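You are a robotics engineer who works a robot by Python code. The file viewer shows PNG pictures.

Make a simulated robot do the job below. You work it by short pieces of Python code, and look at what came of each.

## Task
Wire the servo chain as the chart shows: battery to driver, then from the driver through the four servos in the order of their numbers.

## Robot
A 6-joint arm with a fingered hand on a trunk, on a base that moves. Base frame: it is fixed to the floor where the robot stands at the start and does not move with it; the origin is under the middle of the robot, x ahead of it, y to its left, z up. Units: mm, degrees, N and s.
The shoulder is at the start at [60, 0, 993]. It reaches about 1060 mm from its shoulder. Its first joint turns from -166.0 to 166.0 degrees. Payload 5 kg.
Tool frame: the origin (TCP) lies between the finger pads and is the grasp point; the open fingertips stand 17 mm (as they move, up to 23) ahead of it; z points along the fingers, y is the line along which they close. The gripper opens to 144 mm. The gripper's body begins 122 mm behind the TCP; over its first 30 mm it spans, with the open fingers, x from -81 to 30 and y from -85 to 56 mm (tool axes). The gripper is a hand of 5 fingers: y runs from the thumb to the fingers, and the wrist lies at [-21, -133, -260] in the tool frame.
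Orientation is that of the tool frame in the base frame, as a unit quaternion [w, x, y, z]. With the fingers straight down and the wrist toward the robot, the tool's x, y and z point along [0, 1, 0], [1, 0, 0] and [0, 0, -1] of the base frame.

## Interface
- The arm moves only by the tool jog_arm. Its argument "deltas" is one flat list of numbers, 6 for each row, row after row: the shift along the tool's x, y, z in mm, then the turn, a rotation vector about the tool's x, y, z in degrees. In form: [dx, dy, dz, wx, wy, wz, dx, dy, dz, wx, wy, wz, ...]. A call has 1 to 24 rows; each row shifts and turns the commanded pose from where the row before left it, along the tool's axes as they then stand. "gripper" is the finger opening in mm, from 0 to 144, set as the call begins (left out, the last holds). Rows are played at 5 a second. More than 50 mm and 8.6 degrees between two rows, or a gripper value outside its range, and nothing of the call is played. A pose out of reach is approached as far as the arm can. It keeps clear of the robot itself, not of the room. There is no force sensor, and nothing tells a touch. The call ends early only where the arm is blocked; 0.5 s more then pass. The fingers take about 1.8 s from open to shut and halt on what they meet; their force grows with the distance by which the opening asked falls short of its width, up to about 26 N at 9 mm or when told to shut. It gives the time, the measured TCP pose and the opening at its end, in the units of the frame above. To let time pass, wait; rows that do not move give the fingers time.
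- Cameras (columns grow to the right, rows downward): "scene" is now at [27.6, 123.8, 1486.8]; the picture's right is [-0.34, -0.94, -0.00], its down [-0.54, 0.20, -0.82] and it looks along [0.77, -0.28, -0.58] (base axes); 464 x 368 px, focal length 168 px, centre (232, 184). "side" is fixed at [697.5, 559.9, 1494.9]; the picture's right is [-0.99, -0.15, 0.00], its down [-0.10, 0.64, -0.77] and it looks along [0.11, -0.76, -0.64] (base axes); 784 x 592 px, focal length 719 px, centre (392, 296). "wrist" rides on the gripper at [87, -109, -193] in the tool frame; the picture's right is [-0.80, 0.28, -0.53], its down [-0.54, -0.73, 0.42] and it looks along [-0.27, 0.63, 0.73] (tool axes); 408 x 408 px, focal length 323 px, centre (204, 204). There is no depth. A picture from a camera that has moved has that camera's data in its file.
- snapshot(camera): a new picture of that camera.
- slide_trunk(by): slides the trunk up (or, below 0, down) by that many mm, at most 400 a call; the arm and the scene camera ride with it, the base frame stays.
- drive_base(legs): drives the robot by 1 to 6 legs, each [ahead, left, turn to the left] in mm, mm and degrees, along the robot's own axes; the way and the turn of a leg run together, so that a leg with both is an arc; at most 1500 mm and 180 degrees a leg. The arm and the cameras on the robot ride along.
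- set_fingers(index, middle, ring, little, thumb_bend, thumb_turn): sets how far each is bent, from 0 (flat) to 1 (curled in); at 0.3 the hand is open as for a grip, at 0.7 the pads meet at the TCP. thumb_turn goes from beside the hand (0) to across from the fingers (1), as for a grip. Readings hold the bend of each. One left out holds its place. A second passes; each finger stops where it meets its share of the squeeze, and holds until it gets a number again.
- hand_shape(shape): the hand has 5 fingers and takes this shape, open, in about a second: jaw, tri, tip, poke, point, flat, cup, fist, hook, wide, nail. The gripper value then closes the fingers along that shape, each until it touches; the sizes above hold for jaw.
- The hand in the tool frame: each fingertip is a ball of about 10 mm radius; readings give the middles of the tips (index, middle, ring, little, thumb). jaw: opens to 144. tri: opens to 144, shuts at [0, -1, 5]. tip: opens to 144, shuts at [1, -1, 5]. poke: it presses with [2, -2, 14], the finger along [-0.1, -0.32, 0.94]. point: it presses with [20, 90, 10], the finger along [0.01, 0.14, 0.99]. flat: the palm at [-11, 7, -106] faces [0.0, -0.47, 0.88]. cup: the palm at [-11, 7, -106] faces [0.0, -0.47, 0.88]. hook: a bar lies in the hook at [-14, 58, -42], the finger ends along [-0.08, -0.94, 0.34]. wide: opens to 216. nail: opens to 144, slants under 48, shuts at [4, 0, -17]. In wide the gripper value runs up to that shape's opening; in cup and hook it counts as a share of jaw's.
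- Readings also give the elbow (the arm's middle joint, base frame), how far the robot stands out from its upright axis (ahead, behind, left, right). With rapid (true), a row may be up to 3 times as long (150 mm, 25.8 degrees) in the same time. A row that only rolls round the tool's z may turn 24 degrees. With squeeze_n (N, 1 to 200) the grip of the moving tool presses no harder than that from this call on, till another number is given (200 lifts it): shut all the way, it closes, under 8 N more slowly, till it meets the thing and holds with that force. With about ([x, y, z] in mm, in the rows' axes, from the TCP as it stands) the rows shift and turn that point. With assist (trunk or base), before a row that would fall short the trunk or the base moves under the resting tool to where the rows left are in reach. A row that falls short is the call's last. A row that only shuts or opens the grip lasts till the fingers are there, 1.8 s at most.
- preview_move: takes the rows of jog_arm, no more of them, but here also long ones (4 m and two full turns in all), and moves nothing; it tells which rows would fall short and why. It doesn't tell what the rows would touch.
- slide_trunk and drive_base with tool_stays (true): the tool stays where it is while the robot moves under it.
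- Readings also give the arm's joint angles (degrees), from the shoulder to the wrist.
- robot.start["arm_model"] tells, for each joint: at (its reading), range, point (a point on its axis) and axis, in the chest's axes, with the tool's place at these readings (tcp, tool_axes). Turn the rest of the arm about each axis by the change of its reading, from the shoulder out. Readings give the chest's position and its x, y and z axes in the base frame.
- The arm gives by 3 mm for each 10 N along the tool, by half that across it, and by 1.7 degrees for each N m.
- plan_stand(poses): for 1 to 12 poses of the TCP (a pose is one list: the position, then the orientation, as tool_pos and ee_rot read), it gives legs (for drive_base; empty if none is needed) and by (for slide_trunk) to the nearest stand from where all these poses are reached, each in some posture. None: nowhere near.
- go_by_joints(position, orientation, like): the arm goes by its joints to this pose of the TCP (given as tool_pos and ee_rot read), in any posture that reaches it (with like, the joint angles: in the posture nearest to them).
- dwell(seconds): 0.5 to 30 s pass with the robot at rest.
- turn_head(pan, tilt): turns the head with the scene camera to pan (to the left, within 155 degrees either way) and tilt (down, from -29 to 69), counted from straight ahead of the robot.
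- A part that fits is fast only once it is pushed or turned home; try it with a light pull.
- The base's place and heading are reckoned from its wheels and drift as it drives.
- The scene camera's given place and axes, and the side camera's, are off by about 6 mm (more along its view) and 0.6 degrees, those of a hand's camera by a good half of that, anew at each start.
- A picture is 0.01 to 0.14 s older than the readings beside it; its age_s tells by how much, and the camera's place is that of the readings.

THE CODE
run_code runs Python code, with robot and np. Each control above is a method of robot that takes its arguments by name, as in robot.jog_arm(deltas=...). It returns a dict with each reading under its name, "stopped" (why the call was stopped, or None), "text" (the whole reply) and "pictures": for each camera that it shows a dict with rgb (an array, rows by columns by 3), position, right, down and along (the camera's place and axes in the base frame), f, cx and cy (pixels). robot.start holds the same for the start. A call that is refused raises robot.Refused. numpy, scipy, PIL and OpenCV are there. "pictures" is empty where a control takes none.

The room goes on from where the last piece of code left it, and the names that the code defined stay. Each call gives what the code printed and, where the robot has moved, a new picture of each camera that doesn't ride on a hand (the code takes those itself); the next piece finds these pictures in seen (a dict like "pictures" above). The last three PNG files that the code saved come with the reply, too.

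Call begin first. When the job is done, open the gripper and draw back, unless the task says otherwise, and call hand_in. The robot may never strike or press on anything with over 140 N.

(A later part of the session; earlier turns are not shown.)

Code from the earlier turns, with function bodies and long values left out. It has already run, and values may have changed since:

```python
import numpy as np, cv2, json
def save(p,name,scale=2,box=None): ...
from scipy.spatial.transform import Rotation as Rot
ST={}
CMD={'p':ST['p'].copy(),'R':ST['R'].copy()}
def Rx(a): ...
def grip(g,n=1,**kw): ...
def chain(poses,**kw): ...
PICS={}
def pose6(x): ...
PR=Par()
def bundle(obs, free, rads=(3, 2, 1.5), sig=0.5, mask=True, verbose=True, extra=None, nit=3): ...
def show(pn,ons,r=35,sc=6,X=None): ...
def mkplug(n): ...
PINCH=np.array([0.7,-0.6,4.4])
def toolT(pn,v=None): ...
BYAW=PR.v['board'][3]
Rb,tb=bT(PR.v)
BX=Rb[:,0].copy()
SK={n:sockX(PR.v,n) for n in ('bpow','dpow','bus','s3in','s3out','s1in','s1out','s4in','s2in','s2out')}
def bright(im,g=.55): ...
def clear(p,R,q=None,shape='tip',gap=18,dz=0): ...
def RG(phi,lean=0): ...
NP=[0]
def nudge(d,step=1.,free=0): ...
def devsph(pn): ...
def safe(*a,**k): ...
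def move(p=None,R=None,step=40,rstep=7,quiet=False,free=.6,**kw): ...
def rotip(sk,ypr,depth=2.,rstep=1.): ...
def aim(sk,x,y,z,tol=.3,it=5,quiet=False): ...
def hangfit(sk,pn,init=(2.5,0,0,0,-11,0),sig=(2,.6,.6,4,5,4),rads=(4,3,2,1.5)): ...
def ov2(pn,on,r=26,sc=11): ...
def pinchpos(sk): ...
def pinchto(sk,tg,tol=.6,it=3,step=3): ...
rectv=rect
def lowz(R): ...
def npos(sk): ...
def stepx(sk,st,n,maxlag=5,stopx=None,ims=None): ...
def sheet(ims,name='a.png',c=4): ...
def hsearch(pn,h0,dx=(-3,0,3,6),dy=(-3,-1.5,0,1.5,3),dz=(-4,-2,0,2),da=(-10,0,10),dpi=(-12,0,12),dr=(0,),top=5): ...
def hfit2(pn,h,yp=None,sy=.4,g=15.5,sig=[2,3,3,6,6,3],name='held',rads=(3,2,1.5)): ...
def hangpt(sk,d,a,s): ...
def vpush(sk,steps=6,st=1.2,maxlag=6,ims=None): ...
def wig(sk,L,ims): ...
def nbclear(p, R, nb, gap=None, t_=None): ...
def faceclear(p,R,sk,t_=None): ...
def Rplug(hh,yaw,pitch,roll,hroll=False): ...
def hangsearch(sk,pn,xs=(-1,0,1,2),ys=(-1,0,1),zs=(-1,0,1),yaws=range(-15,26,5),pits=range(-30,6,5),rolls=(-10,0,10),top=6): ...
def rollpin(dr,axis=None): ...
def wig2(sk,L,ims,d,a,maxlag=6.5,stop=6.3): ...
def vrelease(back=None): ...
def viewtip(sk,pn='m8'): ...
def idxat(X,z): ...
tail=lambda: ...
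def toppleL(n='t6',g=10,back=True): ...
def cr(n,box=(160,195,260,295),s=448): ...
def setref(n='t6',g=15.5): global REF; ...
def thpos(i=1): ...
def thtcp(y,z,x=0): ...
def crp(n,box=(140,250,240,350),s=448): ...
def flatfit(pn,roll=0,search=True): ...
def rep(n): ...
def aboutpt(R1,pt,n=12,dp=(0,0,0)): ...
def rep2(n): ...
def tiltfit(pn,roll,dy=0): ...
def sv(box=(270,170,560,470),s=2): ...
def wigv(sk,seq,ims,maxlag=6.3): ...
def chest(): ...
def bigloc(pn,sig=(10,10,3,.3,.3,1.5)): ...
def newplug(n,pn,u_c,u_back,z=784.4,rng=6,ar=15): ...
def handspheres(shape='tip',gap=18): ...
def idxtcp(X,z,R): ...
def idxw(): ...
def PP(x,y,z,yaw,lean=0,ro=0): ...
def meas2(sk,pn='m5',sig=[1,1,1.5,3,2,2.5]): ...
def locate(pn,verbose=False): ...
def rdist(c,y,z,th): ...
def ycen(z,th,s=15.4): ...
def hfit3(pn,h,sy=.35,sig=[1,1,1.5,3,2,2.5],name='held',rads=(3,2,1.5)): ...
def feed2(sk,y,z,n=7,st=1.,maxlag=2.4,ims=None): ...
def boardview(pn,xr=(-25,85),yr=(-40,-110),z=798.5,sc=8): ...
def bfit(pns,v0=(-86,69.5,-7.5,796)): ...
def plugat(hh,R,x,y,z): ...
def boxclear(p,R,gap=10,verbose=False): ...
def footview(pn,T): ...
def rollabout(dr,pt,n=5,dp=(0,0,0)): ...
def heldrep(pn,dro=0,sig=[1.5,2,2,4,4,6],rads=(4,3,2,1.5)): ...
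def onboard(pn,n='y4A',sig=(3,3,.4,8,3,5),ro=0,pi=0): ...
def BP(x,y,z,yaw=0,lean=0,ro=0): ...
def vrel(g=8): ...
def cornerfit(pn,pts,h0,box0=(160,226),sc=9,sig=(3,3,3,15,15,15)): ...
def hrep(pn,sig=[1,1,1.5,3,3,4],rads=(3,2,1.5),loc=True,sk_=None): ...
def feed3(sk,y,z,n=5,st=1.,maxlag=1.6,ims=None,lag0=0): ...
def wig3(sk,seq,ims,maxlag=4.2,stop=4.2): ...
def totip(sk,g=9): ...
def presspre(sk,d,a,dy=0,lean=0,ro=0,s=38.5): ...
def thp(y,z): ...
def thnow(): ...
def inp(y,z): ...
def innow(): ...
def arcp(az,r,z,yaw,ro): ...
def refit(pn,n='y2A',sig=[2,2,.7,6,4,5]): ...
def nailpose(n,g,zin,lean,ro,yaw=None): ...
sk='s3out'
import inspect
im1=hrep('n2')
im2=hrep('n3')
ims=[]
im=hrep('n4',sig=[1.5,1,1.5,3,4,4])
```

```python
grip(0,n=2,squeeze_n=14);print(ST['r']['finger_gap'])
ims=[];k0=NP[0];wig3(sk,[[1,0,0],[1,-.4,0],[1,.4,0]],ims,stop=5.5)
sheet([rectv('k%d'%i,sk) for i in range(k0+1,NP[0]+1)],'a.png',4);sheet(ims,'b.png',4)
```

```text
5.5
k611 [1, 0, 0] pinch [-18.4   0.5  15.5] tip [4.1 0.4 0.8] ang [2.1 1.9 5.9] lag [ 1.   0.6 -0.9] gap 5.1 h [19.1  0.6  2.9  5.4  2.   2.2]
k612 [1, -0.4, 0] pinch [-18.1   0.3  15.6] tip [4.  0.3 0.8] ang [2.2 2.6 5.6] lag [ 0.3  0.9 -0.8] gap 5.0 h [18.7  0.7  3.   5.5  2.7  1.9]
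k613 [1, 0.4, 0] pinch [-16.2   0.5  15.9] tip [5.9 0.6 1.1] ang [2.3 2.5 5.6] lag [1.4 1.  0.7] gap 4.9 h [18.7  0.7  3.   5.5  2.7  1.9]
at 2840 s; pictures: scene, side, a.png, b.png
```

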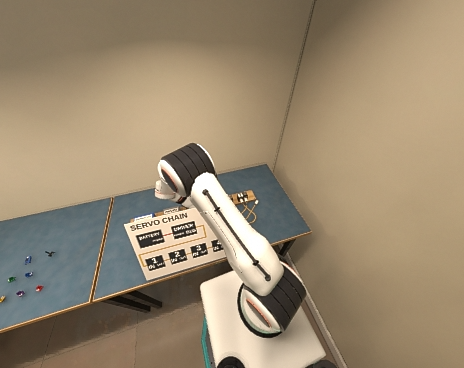

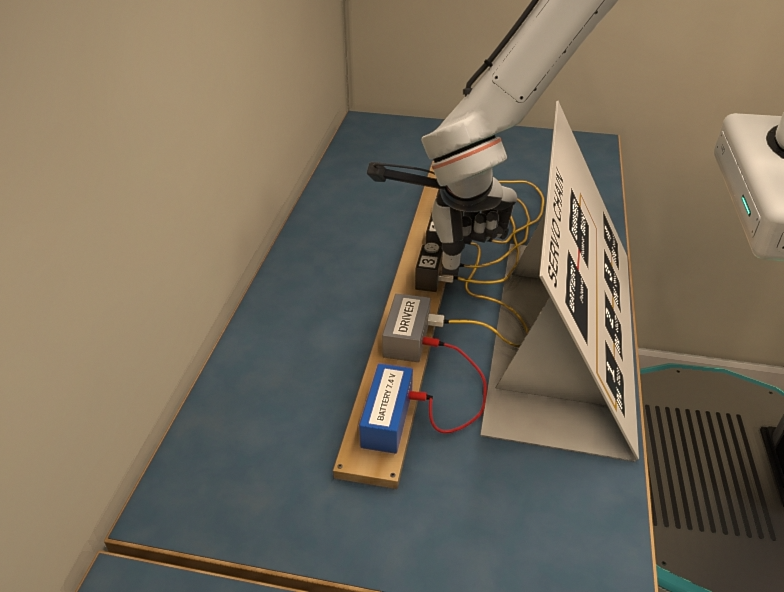

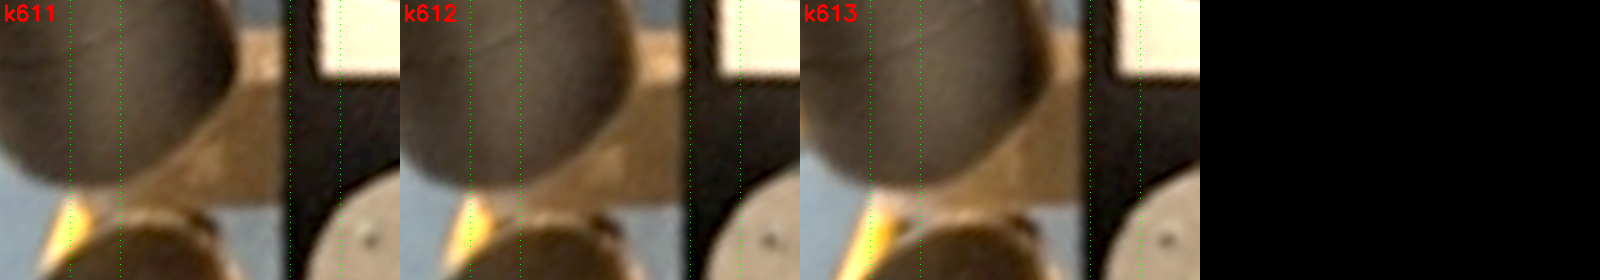

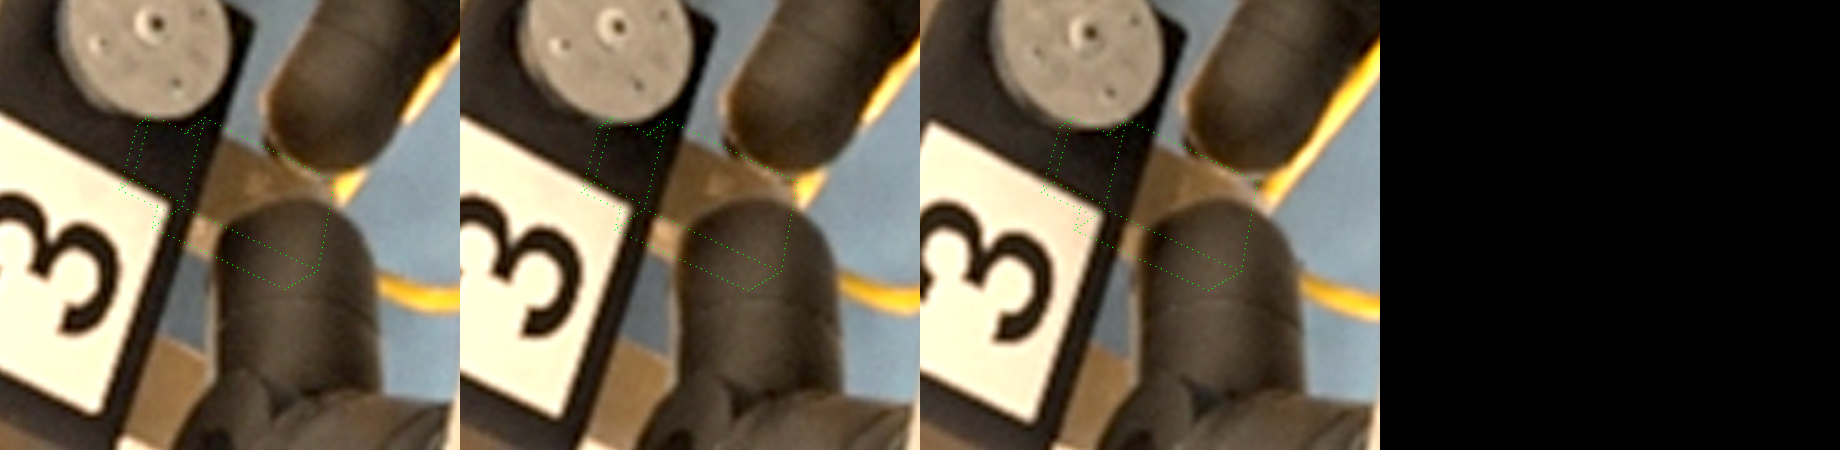

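```python
ims=[];k0=NP[0];wig3(sk,[[1.,-.4,0]],ims,stop=9)
n,q=npos(sk)
if q[0]<-15.3: wig3(sk,[[.8,0,0]],ims,stop=9)
sheet([rectv('k%d'%i,sk) for i in range(k0+1,NP[0]+1)],'a.png',4)
lag=Rb.T@(ST['p']-CMD['p']);print(lag)
```

```text
k614 [1.0, -0.4, 0] pinch [-15.8   0.8  15.4] tip [6.4 0.8 0.7] ang [2.3 2.5 5.6] lag [0.9 1.5 0.2] gap 4.6 h [18.7  0.7  3.   5.6  2.7  1.9]
k616 [0.8, 0, 0] pinch [-14.1   0.6  15.9] tip [8.1 0.7 1.1] ang [2.3 2.4 5.7] lag [0.3 2.2 0.4] gap 4.3 h [18.7  0.7  3.   5.6  2.7  1.9]
[0.3 2.2 0.4]
at 2841 s; pictures: scene, side, a.png
```

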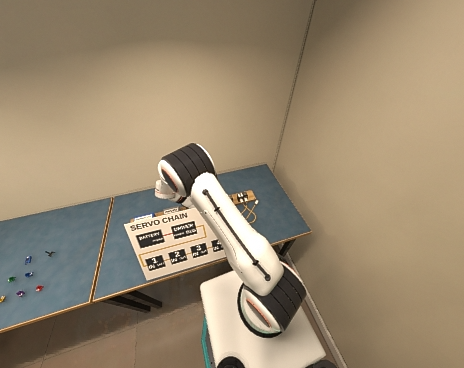

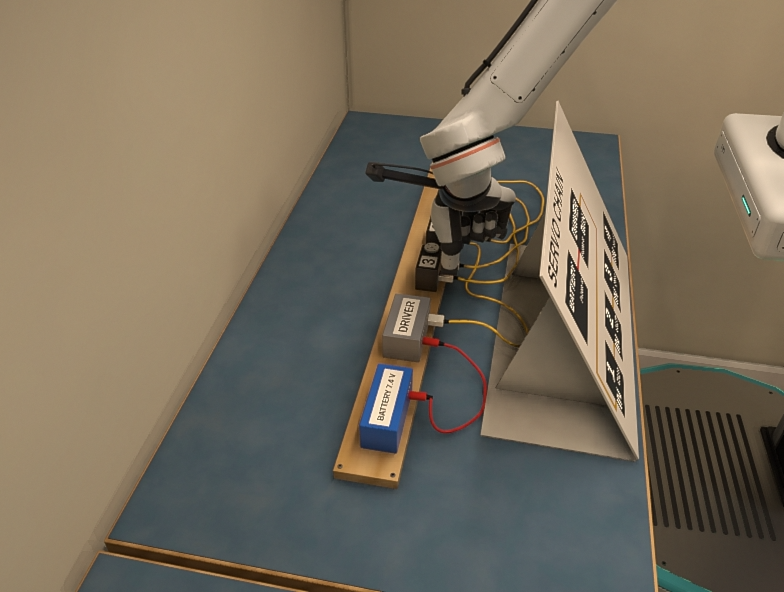

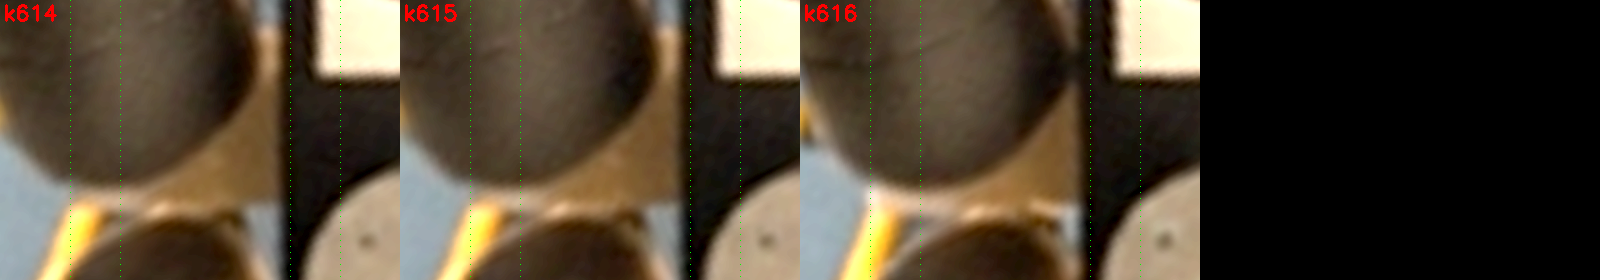

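```python
nudge([0,.9,0],1);grip(11,n=3,squeeze_n=8);nudge([-1.,0,0],1)
move(CMD['p']-CMD['R'][:,2]*22-BX*3,step=4,quiet=True,free=.5)
totip(sk);viewtip(sk,'n5');devsph('n5')
d,a=hangfit(sk,'n5',(5.5,0,0,0,0,0));d2,a2=None,None
im1=ov2('n5',['seat'],30,7);_=hangfit('s3in','n5',(6.8,0,0,0,0,0));im2=ov2('n5',['seat'],30,7)
sheet([im1,im2],'a.png',2);save(PICS['n5']['rgb'],'b.png',2)
```

```text
at [ 722.3 -331.4  882.8] err [0.2 0.8 1.2] [-0.1  0.2  0.3] gap 11.6 J [-27.7, 38.0, 0.0, 102.0, -58.5, 75.0, 124.9]
at [ 704.3 -329.8  856.5] err [ 0.5  1.  -1.1] [-0.1 -0.2 -0. ] gap 8.8 J [-27.6, 41.0, 0.0, 101.0, -56.0, 75.9, 121.8]
  s3out n5 tip [4.1, 0.2, 0.4] ang [-2.5, -6.0, 0.1] +- [0.4, 0.3, 0.5, 1.9, 3.6, 1.2]
  s3in n5 tip [6.8, -0.1, 0.0] ang [0.5, -1.8, 3.2] +- [0.3, 0.3, 0.6, 1.2, 3.3, 1.1]
at 2852 s; pictures: scene, side, a.png, b.png
```

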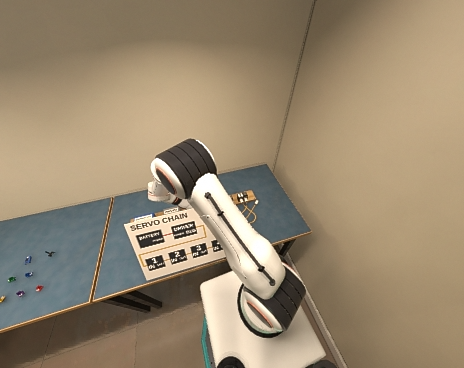

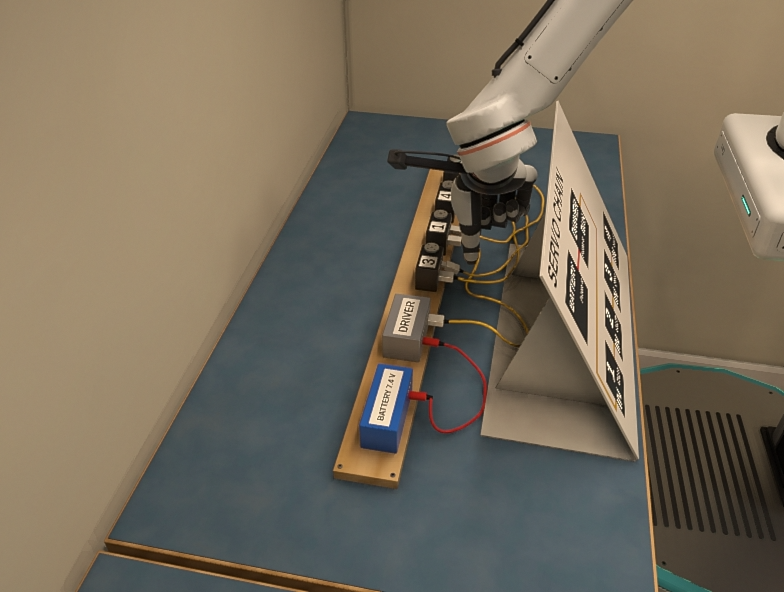

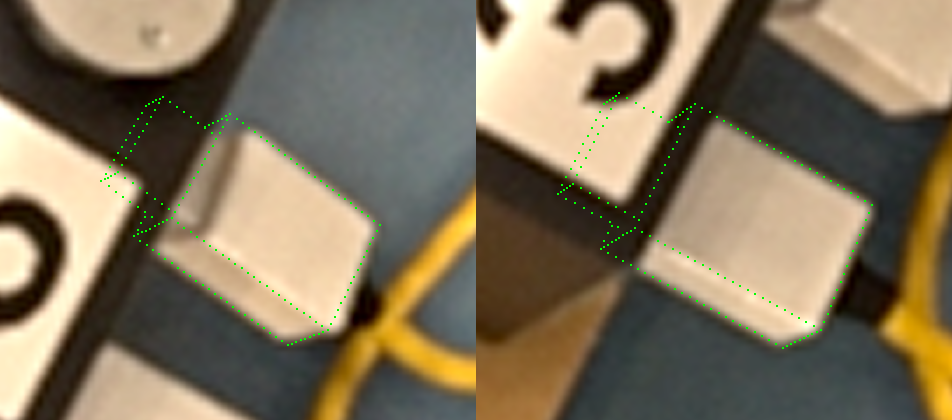

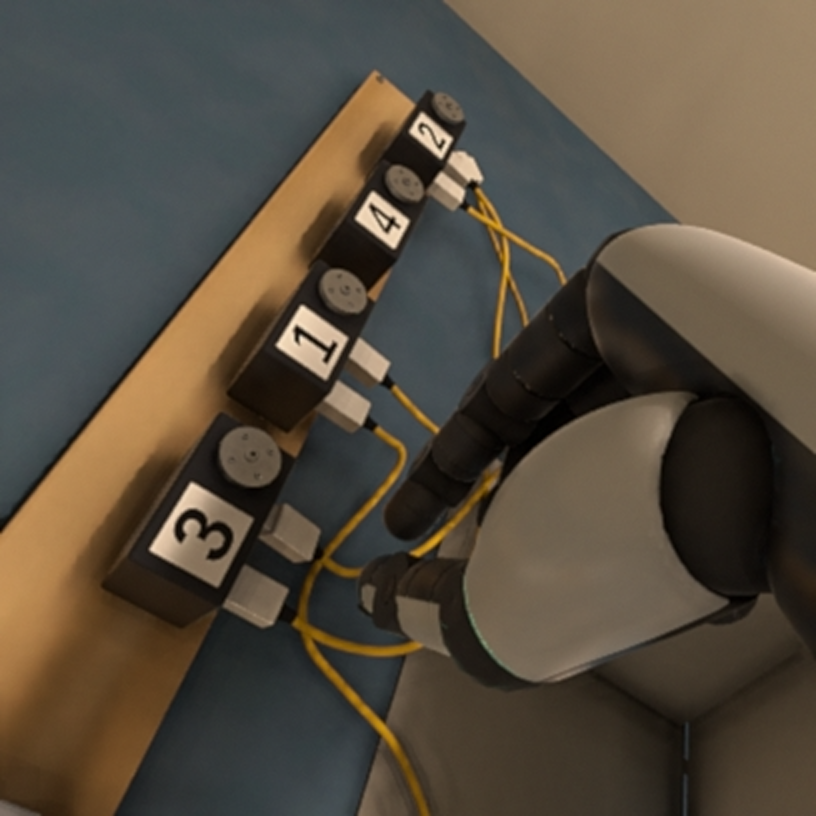

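```python
from PIL import Image
im=PICS['n5']['rgb'][235:330,105:200];im=bright(cv2.resize(im,None,fx=10,fy=10,interpolation=cv2.INTER_CUBIC),.8)
S=PICS['Sn5']['rgb'][235:310,420:495];S=cv2.resize(S,(950,950),interpolation=cv2.INTER_CUBIC)
sheet([im,S],'a.png',2)
```

```text
at 2852 s; pictures: a.png
```

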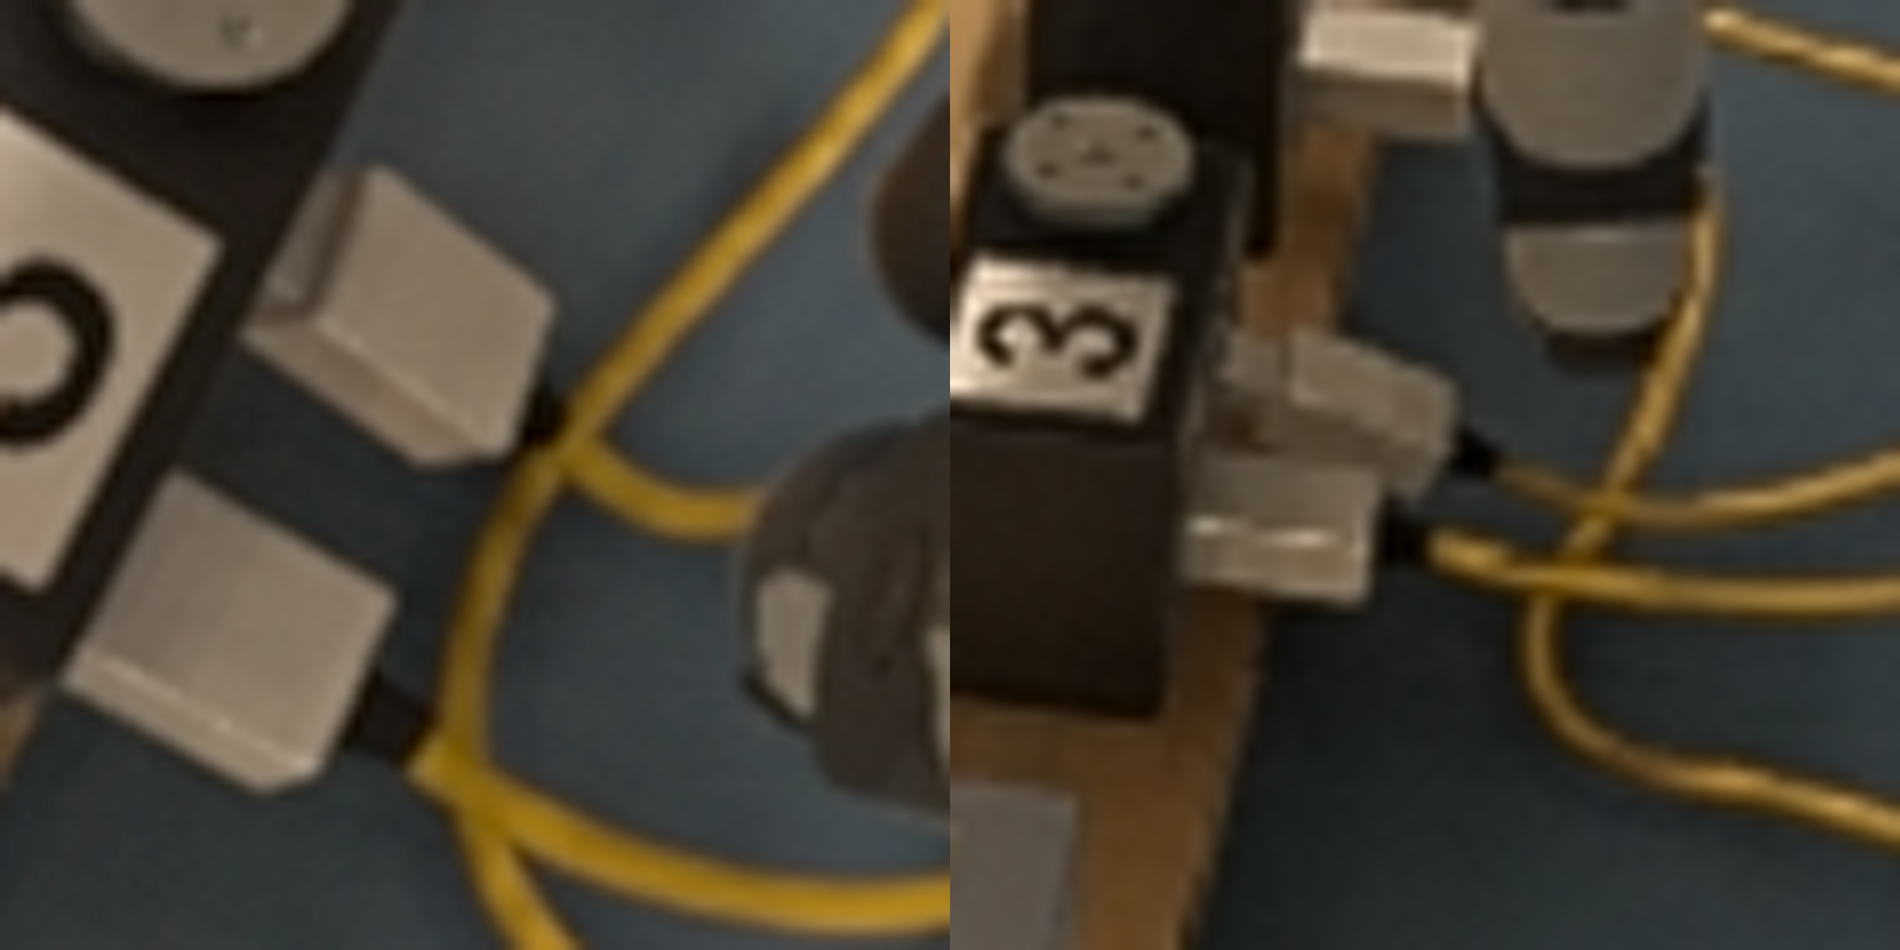

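```python
L=hangsearch(sk,'n5',xs=(0,1,2,3),pits=range(-35,1,5),yaws=range(-15,16,5))
for l in L: print(np.round(l,1))
res=[]
for init in (L[0][1:],(2,0,0,0,-20,0),(1.5,0,0,2,-25,0)):
    d,a=hangfit(sk,'n5',init,sig=(2,.8,.8,4,5,4),rads=(3,2,1.5));res.append(cv2.resize(ov2('n5',['seat'],30,7),(476,420)))
    SD=bundle([('n5','seat'),('Sn5','seat')],['seat'],rads=(2,1.5),verbose=False);R,t=pose6(PR.v['seat']);print('  with side',np.round(Rb.T@(t+R[:,0]*7-SK[sk]),1),np.round(Rot.from_matrix(Rb.T@R).as_euler('ZYX',degrees=True),1))
    res.append(cv2.resize(bright(show('Sn5',['seat'],24,9),.7),(476,420)))
sheet(res,'a.png',4)
```

```text
[527.   1.   0.   0.   5. -20.   0.]
[526.   3.   0.   0.   0. -10.  10.]
[525.   2.  -1.   0.   0. -15.  10.]
[521.   3.   0.   0.   0. -10.   0.]
[521.   2.   1.   0.   5. -15.   0.]
[521.   2.  -1.  -1.   0. -15.  10.]
  s3out n5 tip [0.5, 0.4, 0.1] ang [5.2, -20.6, -1.4] +- [0.2, 0.4, 0.7, 0.8, 0.8, 1.1]
  with side [ 0.4  0.1 -0.5] [  5.2 -20.6  -1.7]
  s3out n5 tip [0.6, 0.5, 0.3] ang [5.0, -20.5, -1.3] +- [0.2, 0.4, 0.7, 0.8, 0.8, 1.1]
  with side [ 0.4  0.1 -0.5] [  5.  -20.5  -1.6]
  s3out n5 tip [0.4, 0.3, -0.2] ang [5.1, -20.6, -1.4] +- [0.2, 0.4, 0.7, 0.8, 0.8, 1.1]
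  with side [ 0.4  0.  -0.7] [  5.1 -20.7  -1.7]
at 2852 s; pictures: a.png
```

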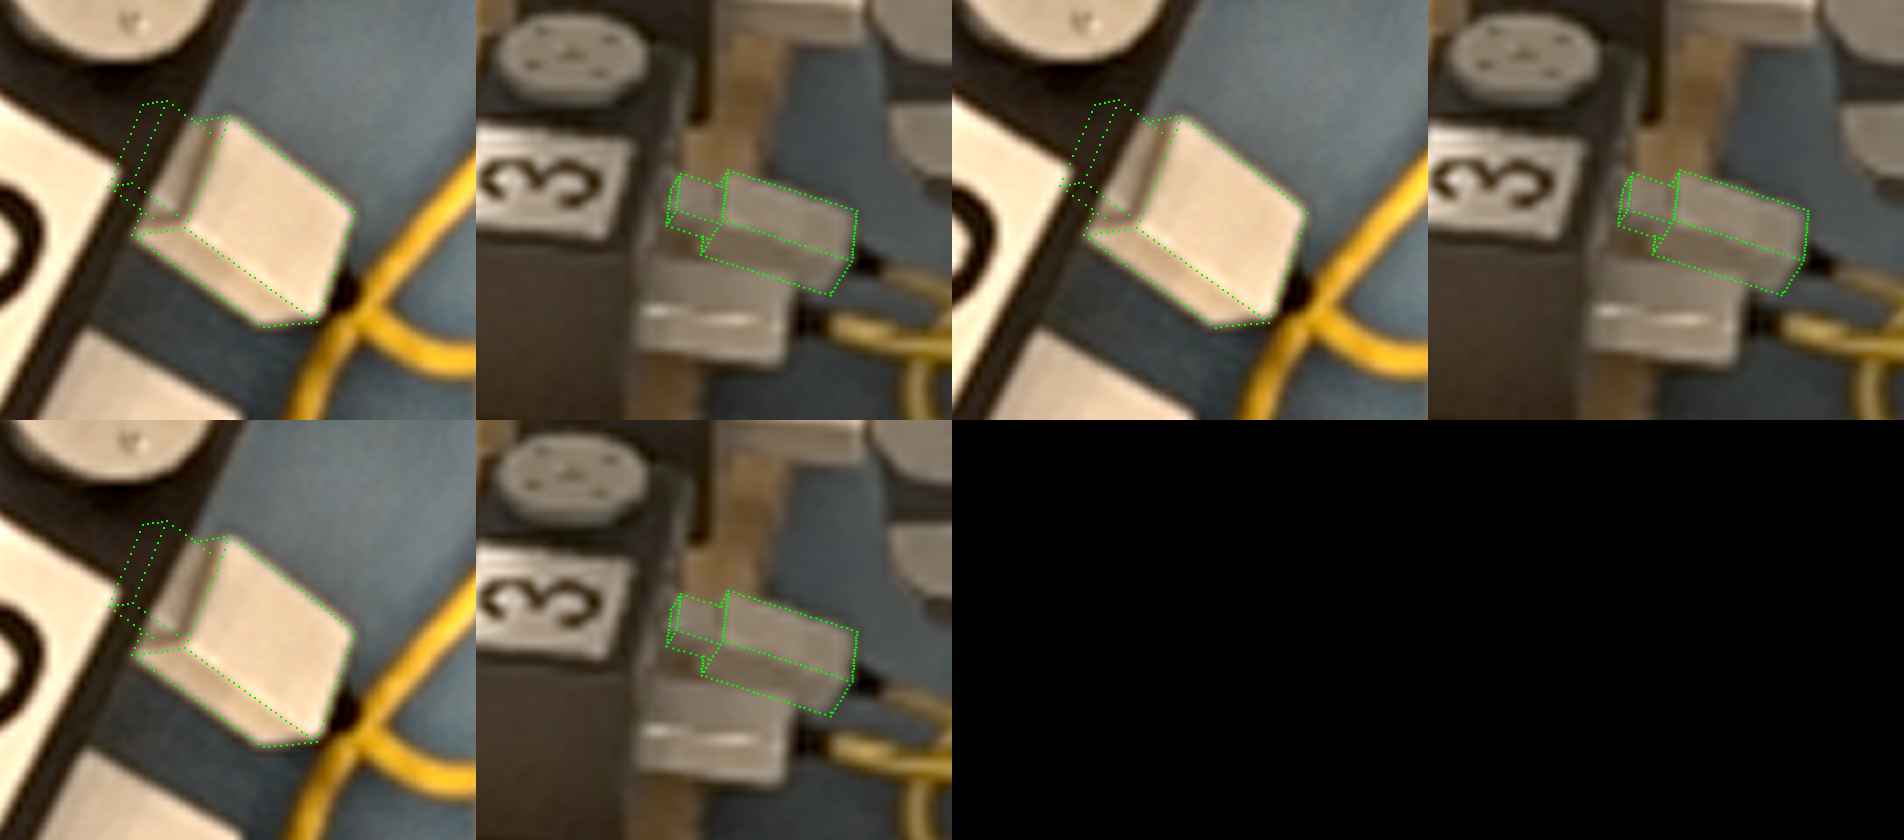

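```python
d=np.array([.4,.2,-.2]);a=np.array([5.1,-20.6,-1.5])
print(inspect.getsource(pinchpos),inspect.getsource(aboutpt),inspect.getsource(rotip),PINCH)
g=hangpt(sk,d,a,38.8);print(g)
T0=SK[sk]+Rb@d
for L0 in (-8,-5,-3,0):
    R0=RG(BYAW+5,L0);p0=SK[sk]+Rb@g-R0@PINCH
    R1=RG(BYAW,L0+20);g1=np.array([-38.4,0,0]);p1=SK[sk]+Rb@g1-R1@PINCH;p2=p1+BX*7
    print(L0,clear(p0,R0,None,'tip',9),clear(p0+[0,0,20],R0,None,'tip',9)['chart'],clear(p2,R1,None,'tip',3),nbclear(p0,R0,'s3in'),nbclear(p2,R1,'s3in'))
    print('   ',chain([(p0+[0,0,20],R0),(p0,R0),(p1,R1),(p2,R1)]))
```

```text
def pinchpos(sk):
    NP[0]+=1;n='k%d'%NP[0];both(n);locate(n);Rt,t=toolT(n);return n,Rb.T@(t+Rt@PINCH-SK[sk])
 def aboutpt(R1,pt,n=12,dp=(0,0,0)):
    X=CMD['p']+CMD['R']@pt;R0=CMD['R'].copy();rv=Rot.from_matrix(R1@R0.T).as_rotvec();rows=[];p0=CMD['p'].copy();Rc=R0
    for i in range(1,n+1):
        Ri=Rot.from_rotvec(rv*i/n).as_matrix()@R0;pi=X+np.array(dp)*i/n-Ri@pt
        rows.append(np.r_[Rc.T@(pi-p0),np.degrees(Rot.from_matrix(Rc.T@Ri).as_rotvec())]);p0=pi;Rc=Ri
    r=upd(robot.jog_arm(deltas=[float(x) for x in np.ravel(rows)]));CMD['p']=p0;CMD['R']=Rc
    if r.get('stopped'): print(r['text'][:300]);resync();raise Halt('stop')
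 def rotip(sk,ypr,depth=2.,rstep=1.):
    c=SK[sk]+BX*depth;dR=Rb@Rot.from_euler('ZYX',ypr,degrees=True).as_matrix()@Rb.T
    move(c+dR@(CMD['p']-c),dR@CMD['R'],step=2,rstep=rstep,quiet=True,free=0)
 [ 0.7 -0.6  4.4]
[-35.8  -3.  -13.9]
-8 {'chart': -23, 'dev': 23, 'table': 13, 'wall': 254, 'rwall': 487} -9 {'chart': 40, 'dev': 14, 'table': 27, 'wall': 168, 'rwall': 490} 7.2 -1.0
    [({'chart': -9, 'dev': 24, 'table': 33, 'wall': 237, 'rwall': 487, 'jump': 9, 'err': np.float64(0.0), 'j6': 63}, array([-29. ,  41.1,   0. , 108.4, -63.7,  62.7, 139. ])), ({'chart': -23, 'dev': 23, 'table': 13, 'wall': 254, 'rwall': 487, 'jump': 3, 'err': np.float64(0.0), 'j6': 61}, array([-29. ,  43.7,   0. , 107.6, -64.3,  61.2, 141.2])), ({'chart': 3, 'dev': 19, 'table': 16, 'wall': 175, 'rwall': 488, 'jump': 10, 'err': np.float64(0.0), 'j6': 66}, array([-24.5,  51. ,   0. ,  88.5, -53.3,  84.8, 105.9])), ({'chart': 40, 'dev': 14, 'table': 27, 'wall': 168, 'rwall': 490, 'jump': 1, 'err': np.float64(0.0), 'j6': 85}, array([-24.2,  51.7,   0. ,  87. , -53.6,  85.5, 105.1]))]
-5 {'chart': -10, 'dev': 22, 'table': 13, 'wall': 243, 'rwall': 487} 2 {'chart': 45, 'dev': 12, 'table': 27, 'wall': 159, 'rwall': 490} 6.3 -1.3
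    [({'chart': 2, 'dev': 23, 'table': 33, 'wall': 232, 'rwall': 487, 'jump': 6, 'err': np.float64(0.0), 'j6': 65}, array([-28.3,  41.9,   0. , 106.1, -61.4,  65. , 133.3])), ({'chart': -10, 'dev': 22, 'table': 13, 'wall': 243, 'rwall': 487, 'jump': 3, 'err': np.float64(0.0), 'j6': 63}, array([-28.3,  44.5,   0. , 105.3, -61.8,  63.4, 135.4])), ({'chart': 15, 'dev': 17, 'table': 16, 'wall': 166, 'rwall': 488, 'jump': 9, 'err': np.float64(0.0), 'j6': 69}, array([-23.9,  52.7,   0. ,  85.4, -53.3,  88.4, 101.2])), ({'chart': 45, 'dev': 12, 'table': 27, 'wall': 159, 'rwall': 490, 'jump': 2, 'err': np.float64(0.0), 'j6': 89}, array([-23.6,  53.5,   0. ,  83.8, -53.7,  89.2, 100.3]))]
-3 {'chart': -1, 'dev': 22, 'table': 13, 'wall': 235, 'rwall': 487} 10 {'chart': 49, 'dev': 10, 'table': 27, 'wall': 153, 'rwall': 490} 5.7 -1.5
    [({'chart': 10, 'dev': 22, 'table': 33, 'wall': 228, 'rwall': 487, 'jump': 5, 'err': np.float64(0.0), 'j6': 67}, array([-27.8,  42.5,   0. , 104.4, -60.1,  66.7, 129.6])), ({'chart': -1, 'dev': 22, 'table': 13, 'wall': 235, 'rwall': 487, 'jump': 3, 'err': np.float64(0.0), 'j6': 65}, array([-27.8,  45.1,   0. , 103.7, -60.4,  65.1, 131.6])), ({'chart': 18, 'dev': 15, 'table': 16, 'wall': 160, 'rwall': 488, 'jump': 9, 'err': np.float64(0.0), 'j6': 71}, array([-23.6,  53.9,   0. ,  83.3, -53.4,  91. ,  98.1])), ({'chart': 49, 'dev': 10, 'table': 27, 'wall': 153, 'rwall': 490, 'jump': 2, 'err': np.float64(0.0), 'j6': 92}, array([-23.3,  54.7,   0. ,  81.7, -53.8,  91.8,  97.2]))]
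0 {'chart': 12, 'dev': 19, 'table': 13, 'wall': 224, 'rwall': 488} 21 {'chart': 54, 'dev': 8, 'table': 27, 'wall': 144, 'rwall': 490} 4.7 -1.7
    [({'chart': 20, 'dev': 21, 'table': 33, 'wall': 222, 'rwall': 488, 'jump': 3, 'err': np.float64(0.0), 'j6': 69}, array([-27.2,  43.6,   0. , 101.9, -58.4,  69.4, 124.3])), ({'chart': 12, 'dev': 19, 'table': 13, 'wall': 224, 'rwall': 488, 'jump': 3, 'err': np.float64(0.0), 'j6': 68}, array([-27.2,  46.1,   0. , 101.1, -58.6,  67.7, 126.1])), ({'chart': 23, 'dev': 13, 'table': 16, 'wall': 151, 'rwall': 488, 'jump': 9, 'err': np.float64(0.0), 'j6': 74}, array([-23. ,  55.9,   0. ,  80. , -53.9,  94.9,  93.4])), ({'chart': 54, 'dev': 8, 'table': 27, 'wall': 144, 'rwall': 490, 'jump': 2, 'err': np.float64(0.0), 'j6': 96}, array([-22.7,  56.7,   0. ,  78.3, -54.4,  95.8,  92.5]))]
at 2852 s; pictures: none, as the robot has not moved
```

```python
R0=RG(BYAW+4,-.5)@Rx(3);g=hangpt(sk,d,a,39.5)+[0,0,.3];G=SK[sk]+Rb@g
grip(11,n=2)
safe([(G+[-1,0,42]-R0@PINCH,R0),(G+[-1,0,22]-R0@PINCH,R0)],cl=3,step=6,rstep=2)
n,q=pinchto(sk,g+[-1,0,16]);devsph(n);d1,a1=hangfit(sk,n,np.r_[d,a],rads=(2,1.5));ims=[ov2(n,['seat'],34,7)]
n,q=pinchto(sk,g+[-.6,0,8]);devsph(n);d1,a1=hangfit(sk,n,np.r_[d,a],rads=(2,1.5));ims.append(ov2(n,['seat'],34,7))
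sheet(ims,'a.png',2);save(PICS['S'+n]['rgb'],'b.png',8,(420,230,500,310)) if False else None
S=cv2.resize(PICS['S'+n]['rgb'][235:310,420:495],(750,750),interpolation=cv2.INTER_CUBIC);save(S,'b.png',1)
```

```text
at [ 712.4 -334.5  830.2] err [0.4 0.3 0.4] [ 0.1 -0.1 -0. ] gap 10.4 J [-26.0, 41.7, 0.0, 103.7, -55.7, 66.2, 124.6]
 pinch [-37.3  -3.1   1.8]
  s3out k619 tip [0.8, 0.5, -0.2] ang [5.5, -20.1, -1.3] +- [0.2, 0.3, 0.5, 0.8, 0.7, 1.1]
 pinch [-36.9  -2.9  -6. ]
  s3out k622 tip [0.8, 0.5, -0.1] ang [5.4, -20.6, -1.5] +- [0.2, 0.3, 0.5, 0.8, 0.7, 1.1]
at 2857 s; pictures: scene, side, a.png, b.png
```

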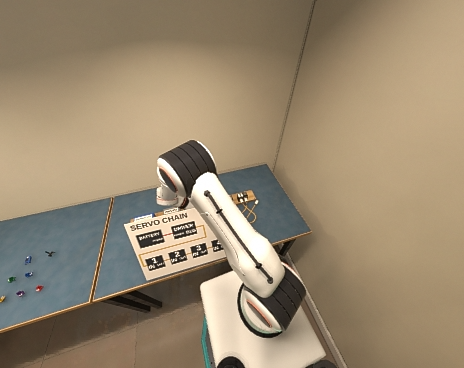

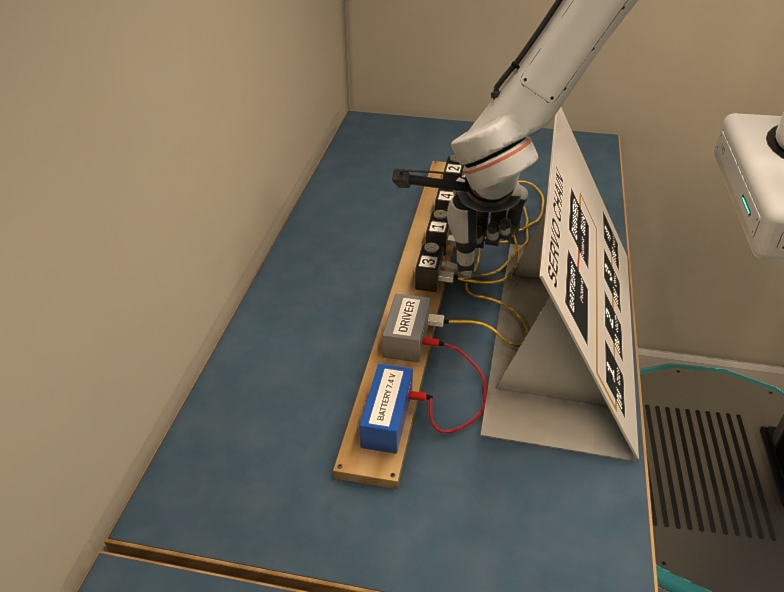

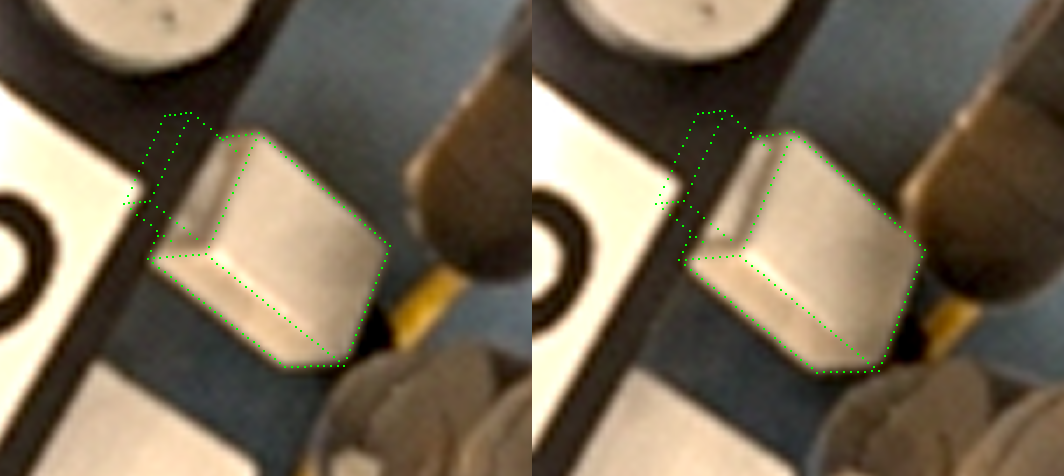

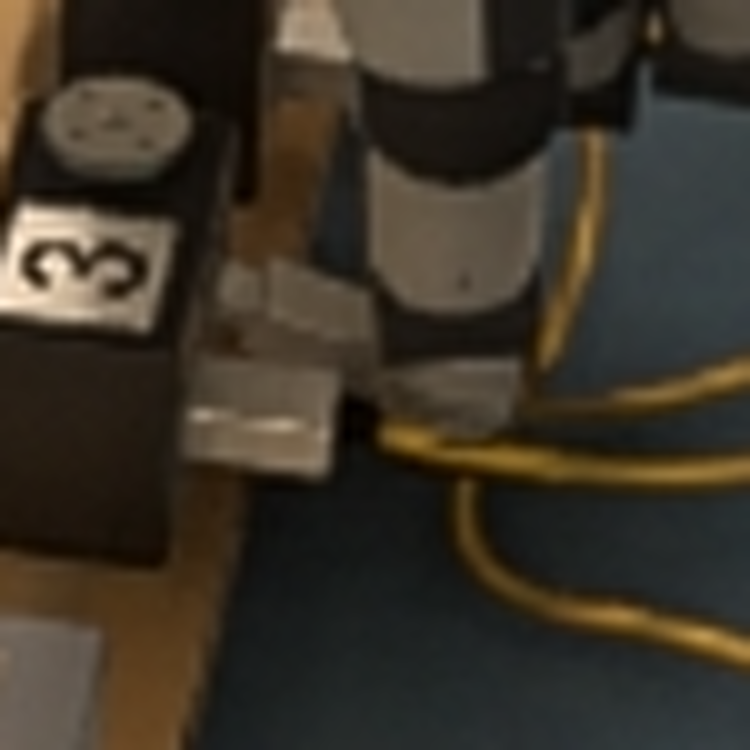

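```python
d,a=d1,a1;g=hangpt(sk,d,a,38.8)+[0,0,.3];print(g)
n,q=pinchto(sk,g+[-.6,0,3.5],step=2);n,q=pinchto(sk,g,tol=.5,step=1.5);devsph(n);d1,a1=hangfit(sk,n,np.r_[d,a],rads=(2,1.5));ims=[ov2(n,['seat'],34,7)]
print(hangpt(sk,d1,a1,38.8)-q)
if np.abs(hangpt(sk,d1,a1,38.8)-q).max()<1.5:
    grip(0,n=5,squeeze_n=14);n,q=pinchpos(sk);devsph(n);print('gap',ST['r']['finger_gap'],np.round(q,1));d1,a1=hangfit(sk,n,np.r_[d1,a1],rads=(3,2,1.5));ims.append(ov2(n,['seat'],34,7))
sheet(ims,'a.png',2)
```

```text
[-35.4  -2.9 -13.4]
 pinch [-35.5  -3.2 -10.5]
 pinch [-35.6  -2.6 -13.3]
  s3out k627 tip [0.9, 0.7, 0.1] ang [5.6, -21.5, -1.2] +- [0.2, 0.3, 0.5, 0.8, 0.7, 1.1]
[ 0.6 -0.2 -0.8]
gap 0.0 [-35.7  -2.7 -13.4]
  s3out k628 tip [0.7, 0.6, 0.5] ang [7.1, -23.8, 0.5] +- [0.2, 0.3, 0.5, 0.9, 0.7, 1.1]
at 2861 s; pictures: scene, side, a.png
```

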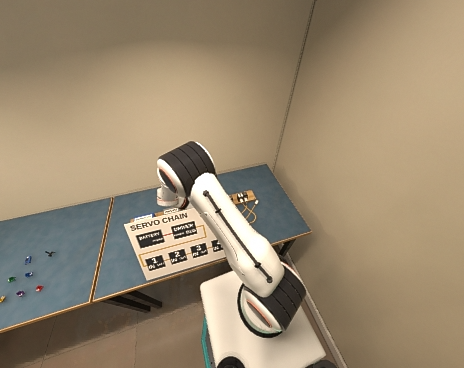

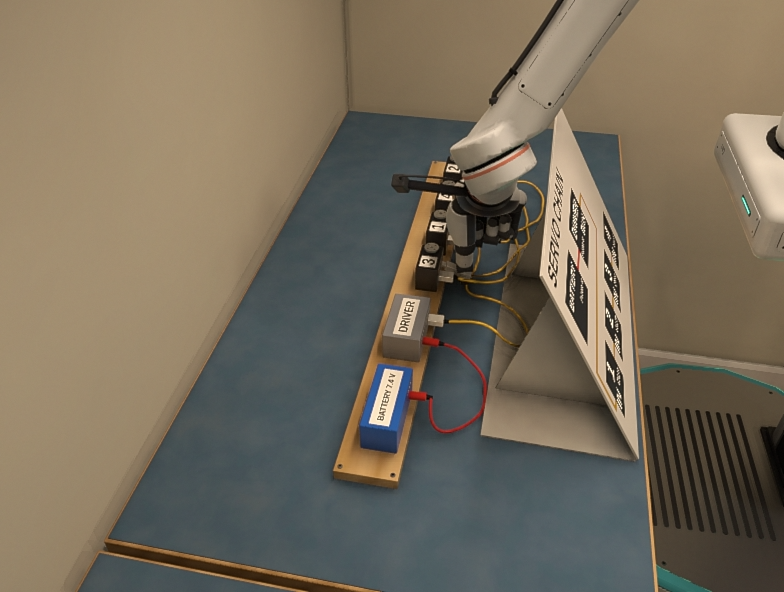

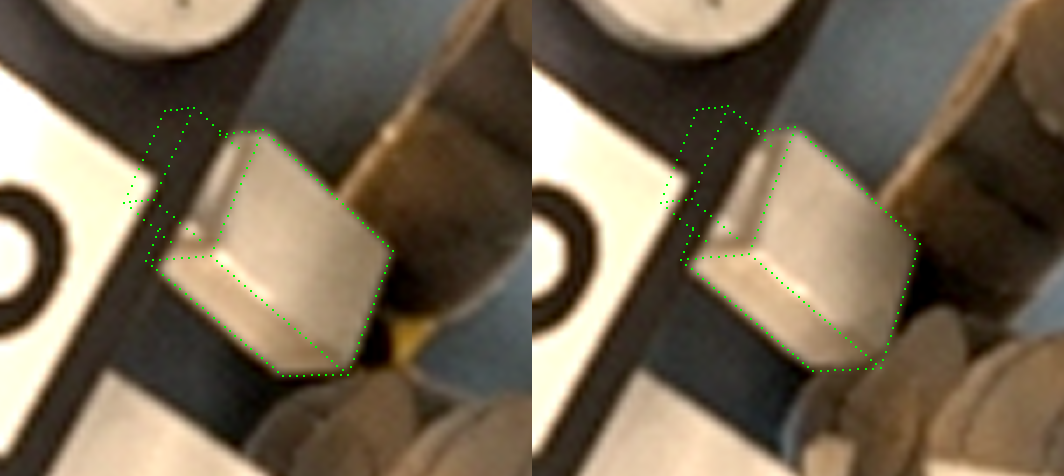

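```python
d,a=d1,a1;ims=[]
def swing(sk,ypr,d,a,ims,push=.0):
    c=SK[sk]+Rb@d+(CMD['p']-ST['p'])*0;dR=Rb@Rot.from_euler('ZYX',ypr,degrees=True).as_matrix()@Rb.T
    move(c+dR@(CMD['p']-c)+BX*push,dR@CMD['R'],step=2,rstep=1,quiet=True,free=0)
    n,q=pinchpos(sk);devsph(n);lag=Rb.T@(ST['p']-CMD['p']);print('pinch',np.round(q,1),'lag',np.round(lag,1),'gap',ST['r']['finger_gap'],end='')
    d,a=hangfit(sk,n,np.r_[d,a+np.array(ypr)*.7],sig=(2,1,1,4,5,4),rads=(4,3,2,1.5));ims.append(ov2(n,['seat'],34,7));return n,q,d,a
for i in range(2):
    n,q,d,a=swing(sk,[-1,3,0],d,a,ims,.1)
sheet(ims,'a.png',2)
```

```text
pinch [-36.7  -2.2 -11.2] lag [-0.8  0.2 -0.6] gap 0.0  s3out k629 tip [0.6, 0.6, 0.6] ang [6.3, -21.1, 1.1] +- [0.4, 0.5, 0.8, 1.1, 1.1, 1.4]
pinch [-37.7  -1.3  -8.9] lag [-0.9 -0.1 -0.9] gap 0.0  s3out k630 tip [0.6, 0.9, 0.7] ang [5.7, -18.7, 1.3] +- [0.9, 0.5, 0.8, 2.0, 3.2, 1.5]
at 2864 s; pictures: scene, side, a.png
```

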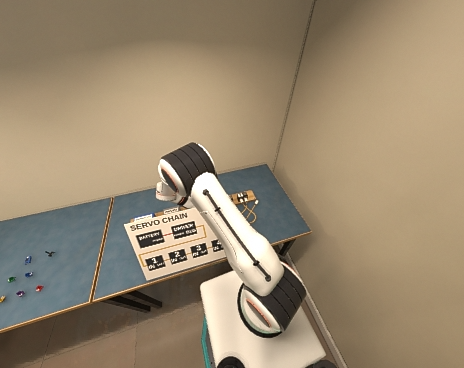

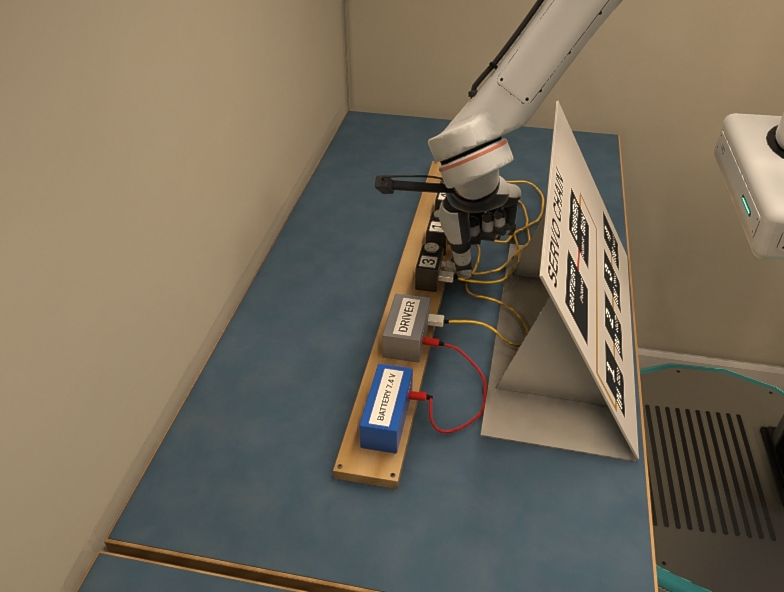

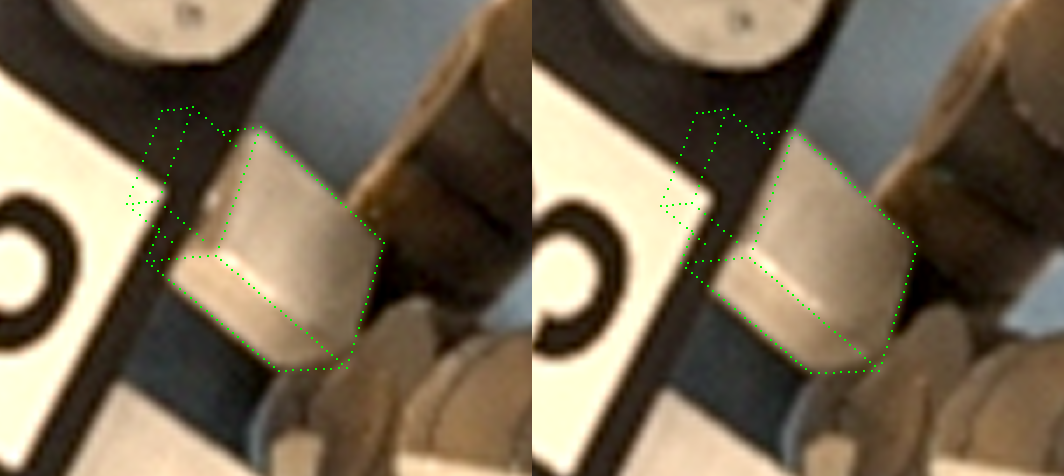

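```python
Rt,t=toolT('k628');tipH=Rt.T@(SK[sk]+Rb@[.7,.5,.4]-t);RH=Rt.T@Rb@Rot.from_euler('ZYX',[7.1,-23.8,.5],degrees=True).as_matrix()
def vtip(n):
    Rt,t=toolT(n);return Rb.T@(t+Rt@tipH-SK[sk]),Rot.from_matrix(Rb.T@Rt@RH).as_euler('ZYX',degrees=True)
for n in ('k629','k630'): print(np.round(vtip(n),1).tolist())
def swing2(ypr,tg,ims,n):
    v,av=vtip(n);e=np.clip(np.array(tg)-v,-.8,.8)*.8
    c=SK[sk]+Rb@v;dR=Rb@Rot.from_euler('ZYX',ypr,degrees=True).as_matrix()@Rb.T
    move(c+dR@(CMD['p']-c)+Rb@e,dR@CMD['R'],step=2,rstep=1,quiet=True,free=0)
    n,q=pinchpos(sk);devsph(n);lag=Rb.T@(ST['p']-CMD['p']);v,av=vtip(n);print(n,'pinch',np.round(q,1),'lag',np.round(lag,1),'virt',np.round(v,1),np.round(av,1))
    R=Rb@Rot.from_euler('ZYX',av,degrees=True).as_matrix();PR.add('seat',[*(SK[sk]+Rb@v-R[:,0]*7),*Rot.from_matrix(R).as_euler('ZYX',degrees=True)],[1]*6);mkplug('seat')
    ims.append(cv2.resize(ov2(n,['seat'],34,7),(476,420)));ims.append(cv2.resize(bright(show('S'+n,['seat'],24,9),.7),(476,420)));return n
n='k630';ims=[]
for i in range(3): n=swing2([-1.3,3,0],[1.,.2,0],ims,n)
sheet(ims,'a.png',4)
```

```text
[[0.4, 0.3, 0.6], [5.9, -20.7, 1.0]]
[[-0.1, 0.9, 1.0], [5.3, -17.9, 1.2]]
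k631 pinch [-37.7  -0.8  -7.6] lag [-0.7 -0.7  1.8] virt [0.5 0.1 0.1] [  3.3 -14.5   1.6]
k632 pinch [-37.4   0.2  -6.5] lag [-0.3 -1.3 -0.9] virt [ 1.2  0.3 -0.7] [  2.2 -11.7   1.6]
k633 pinch [-37.9   1.6  -3. ] lag [-1.   0.3  0.3] virt [1.  0.8 0.7] [ 0.7 -8.5  1.6]
at 2868 s; pictures: scene, side, a.png
```

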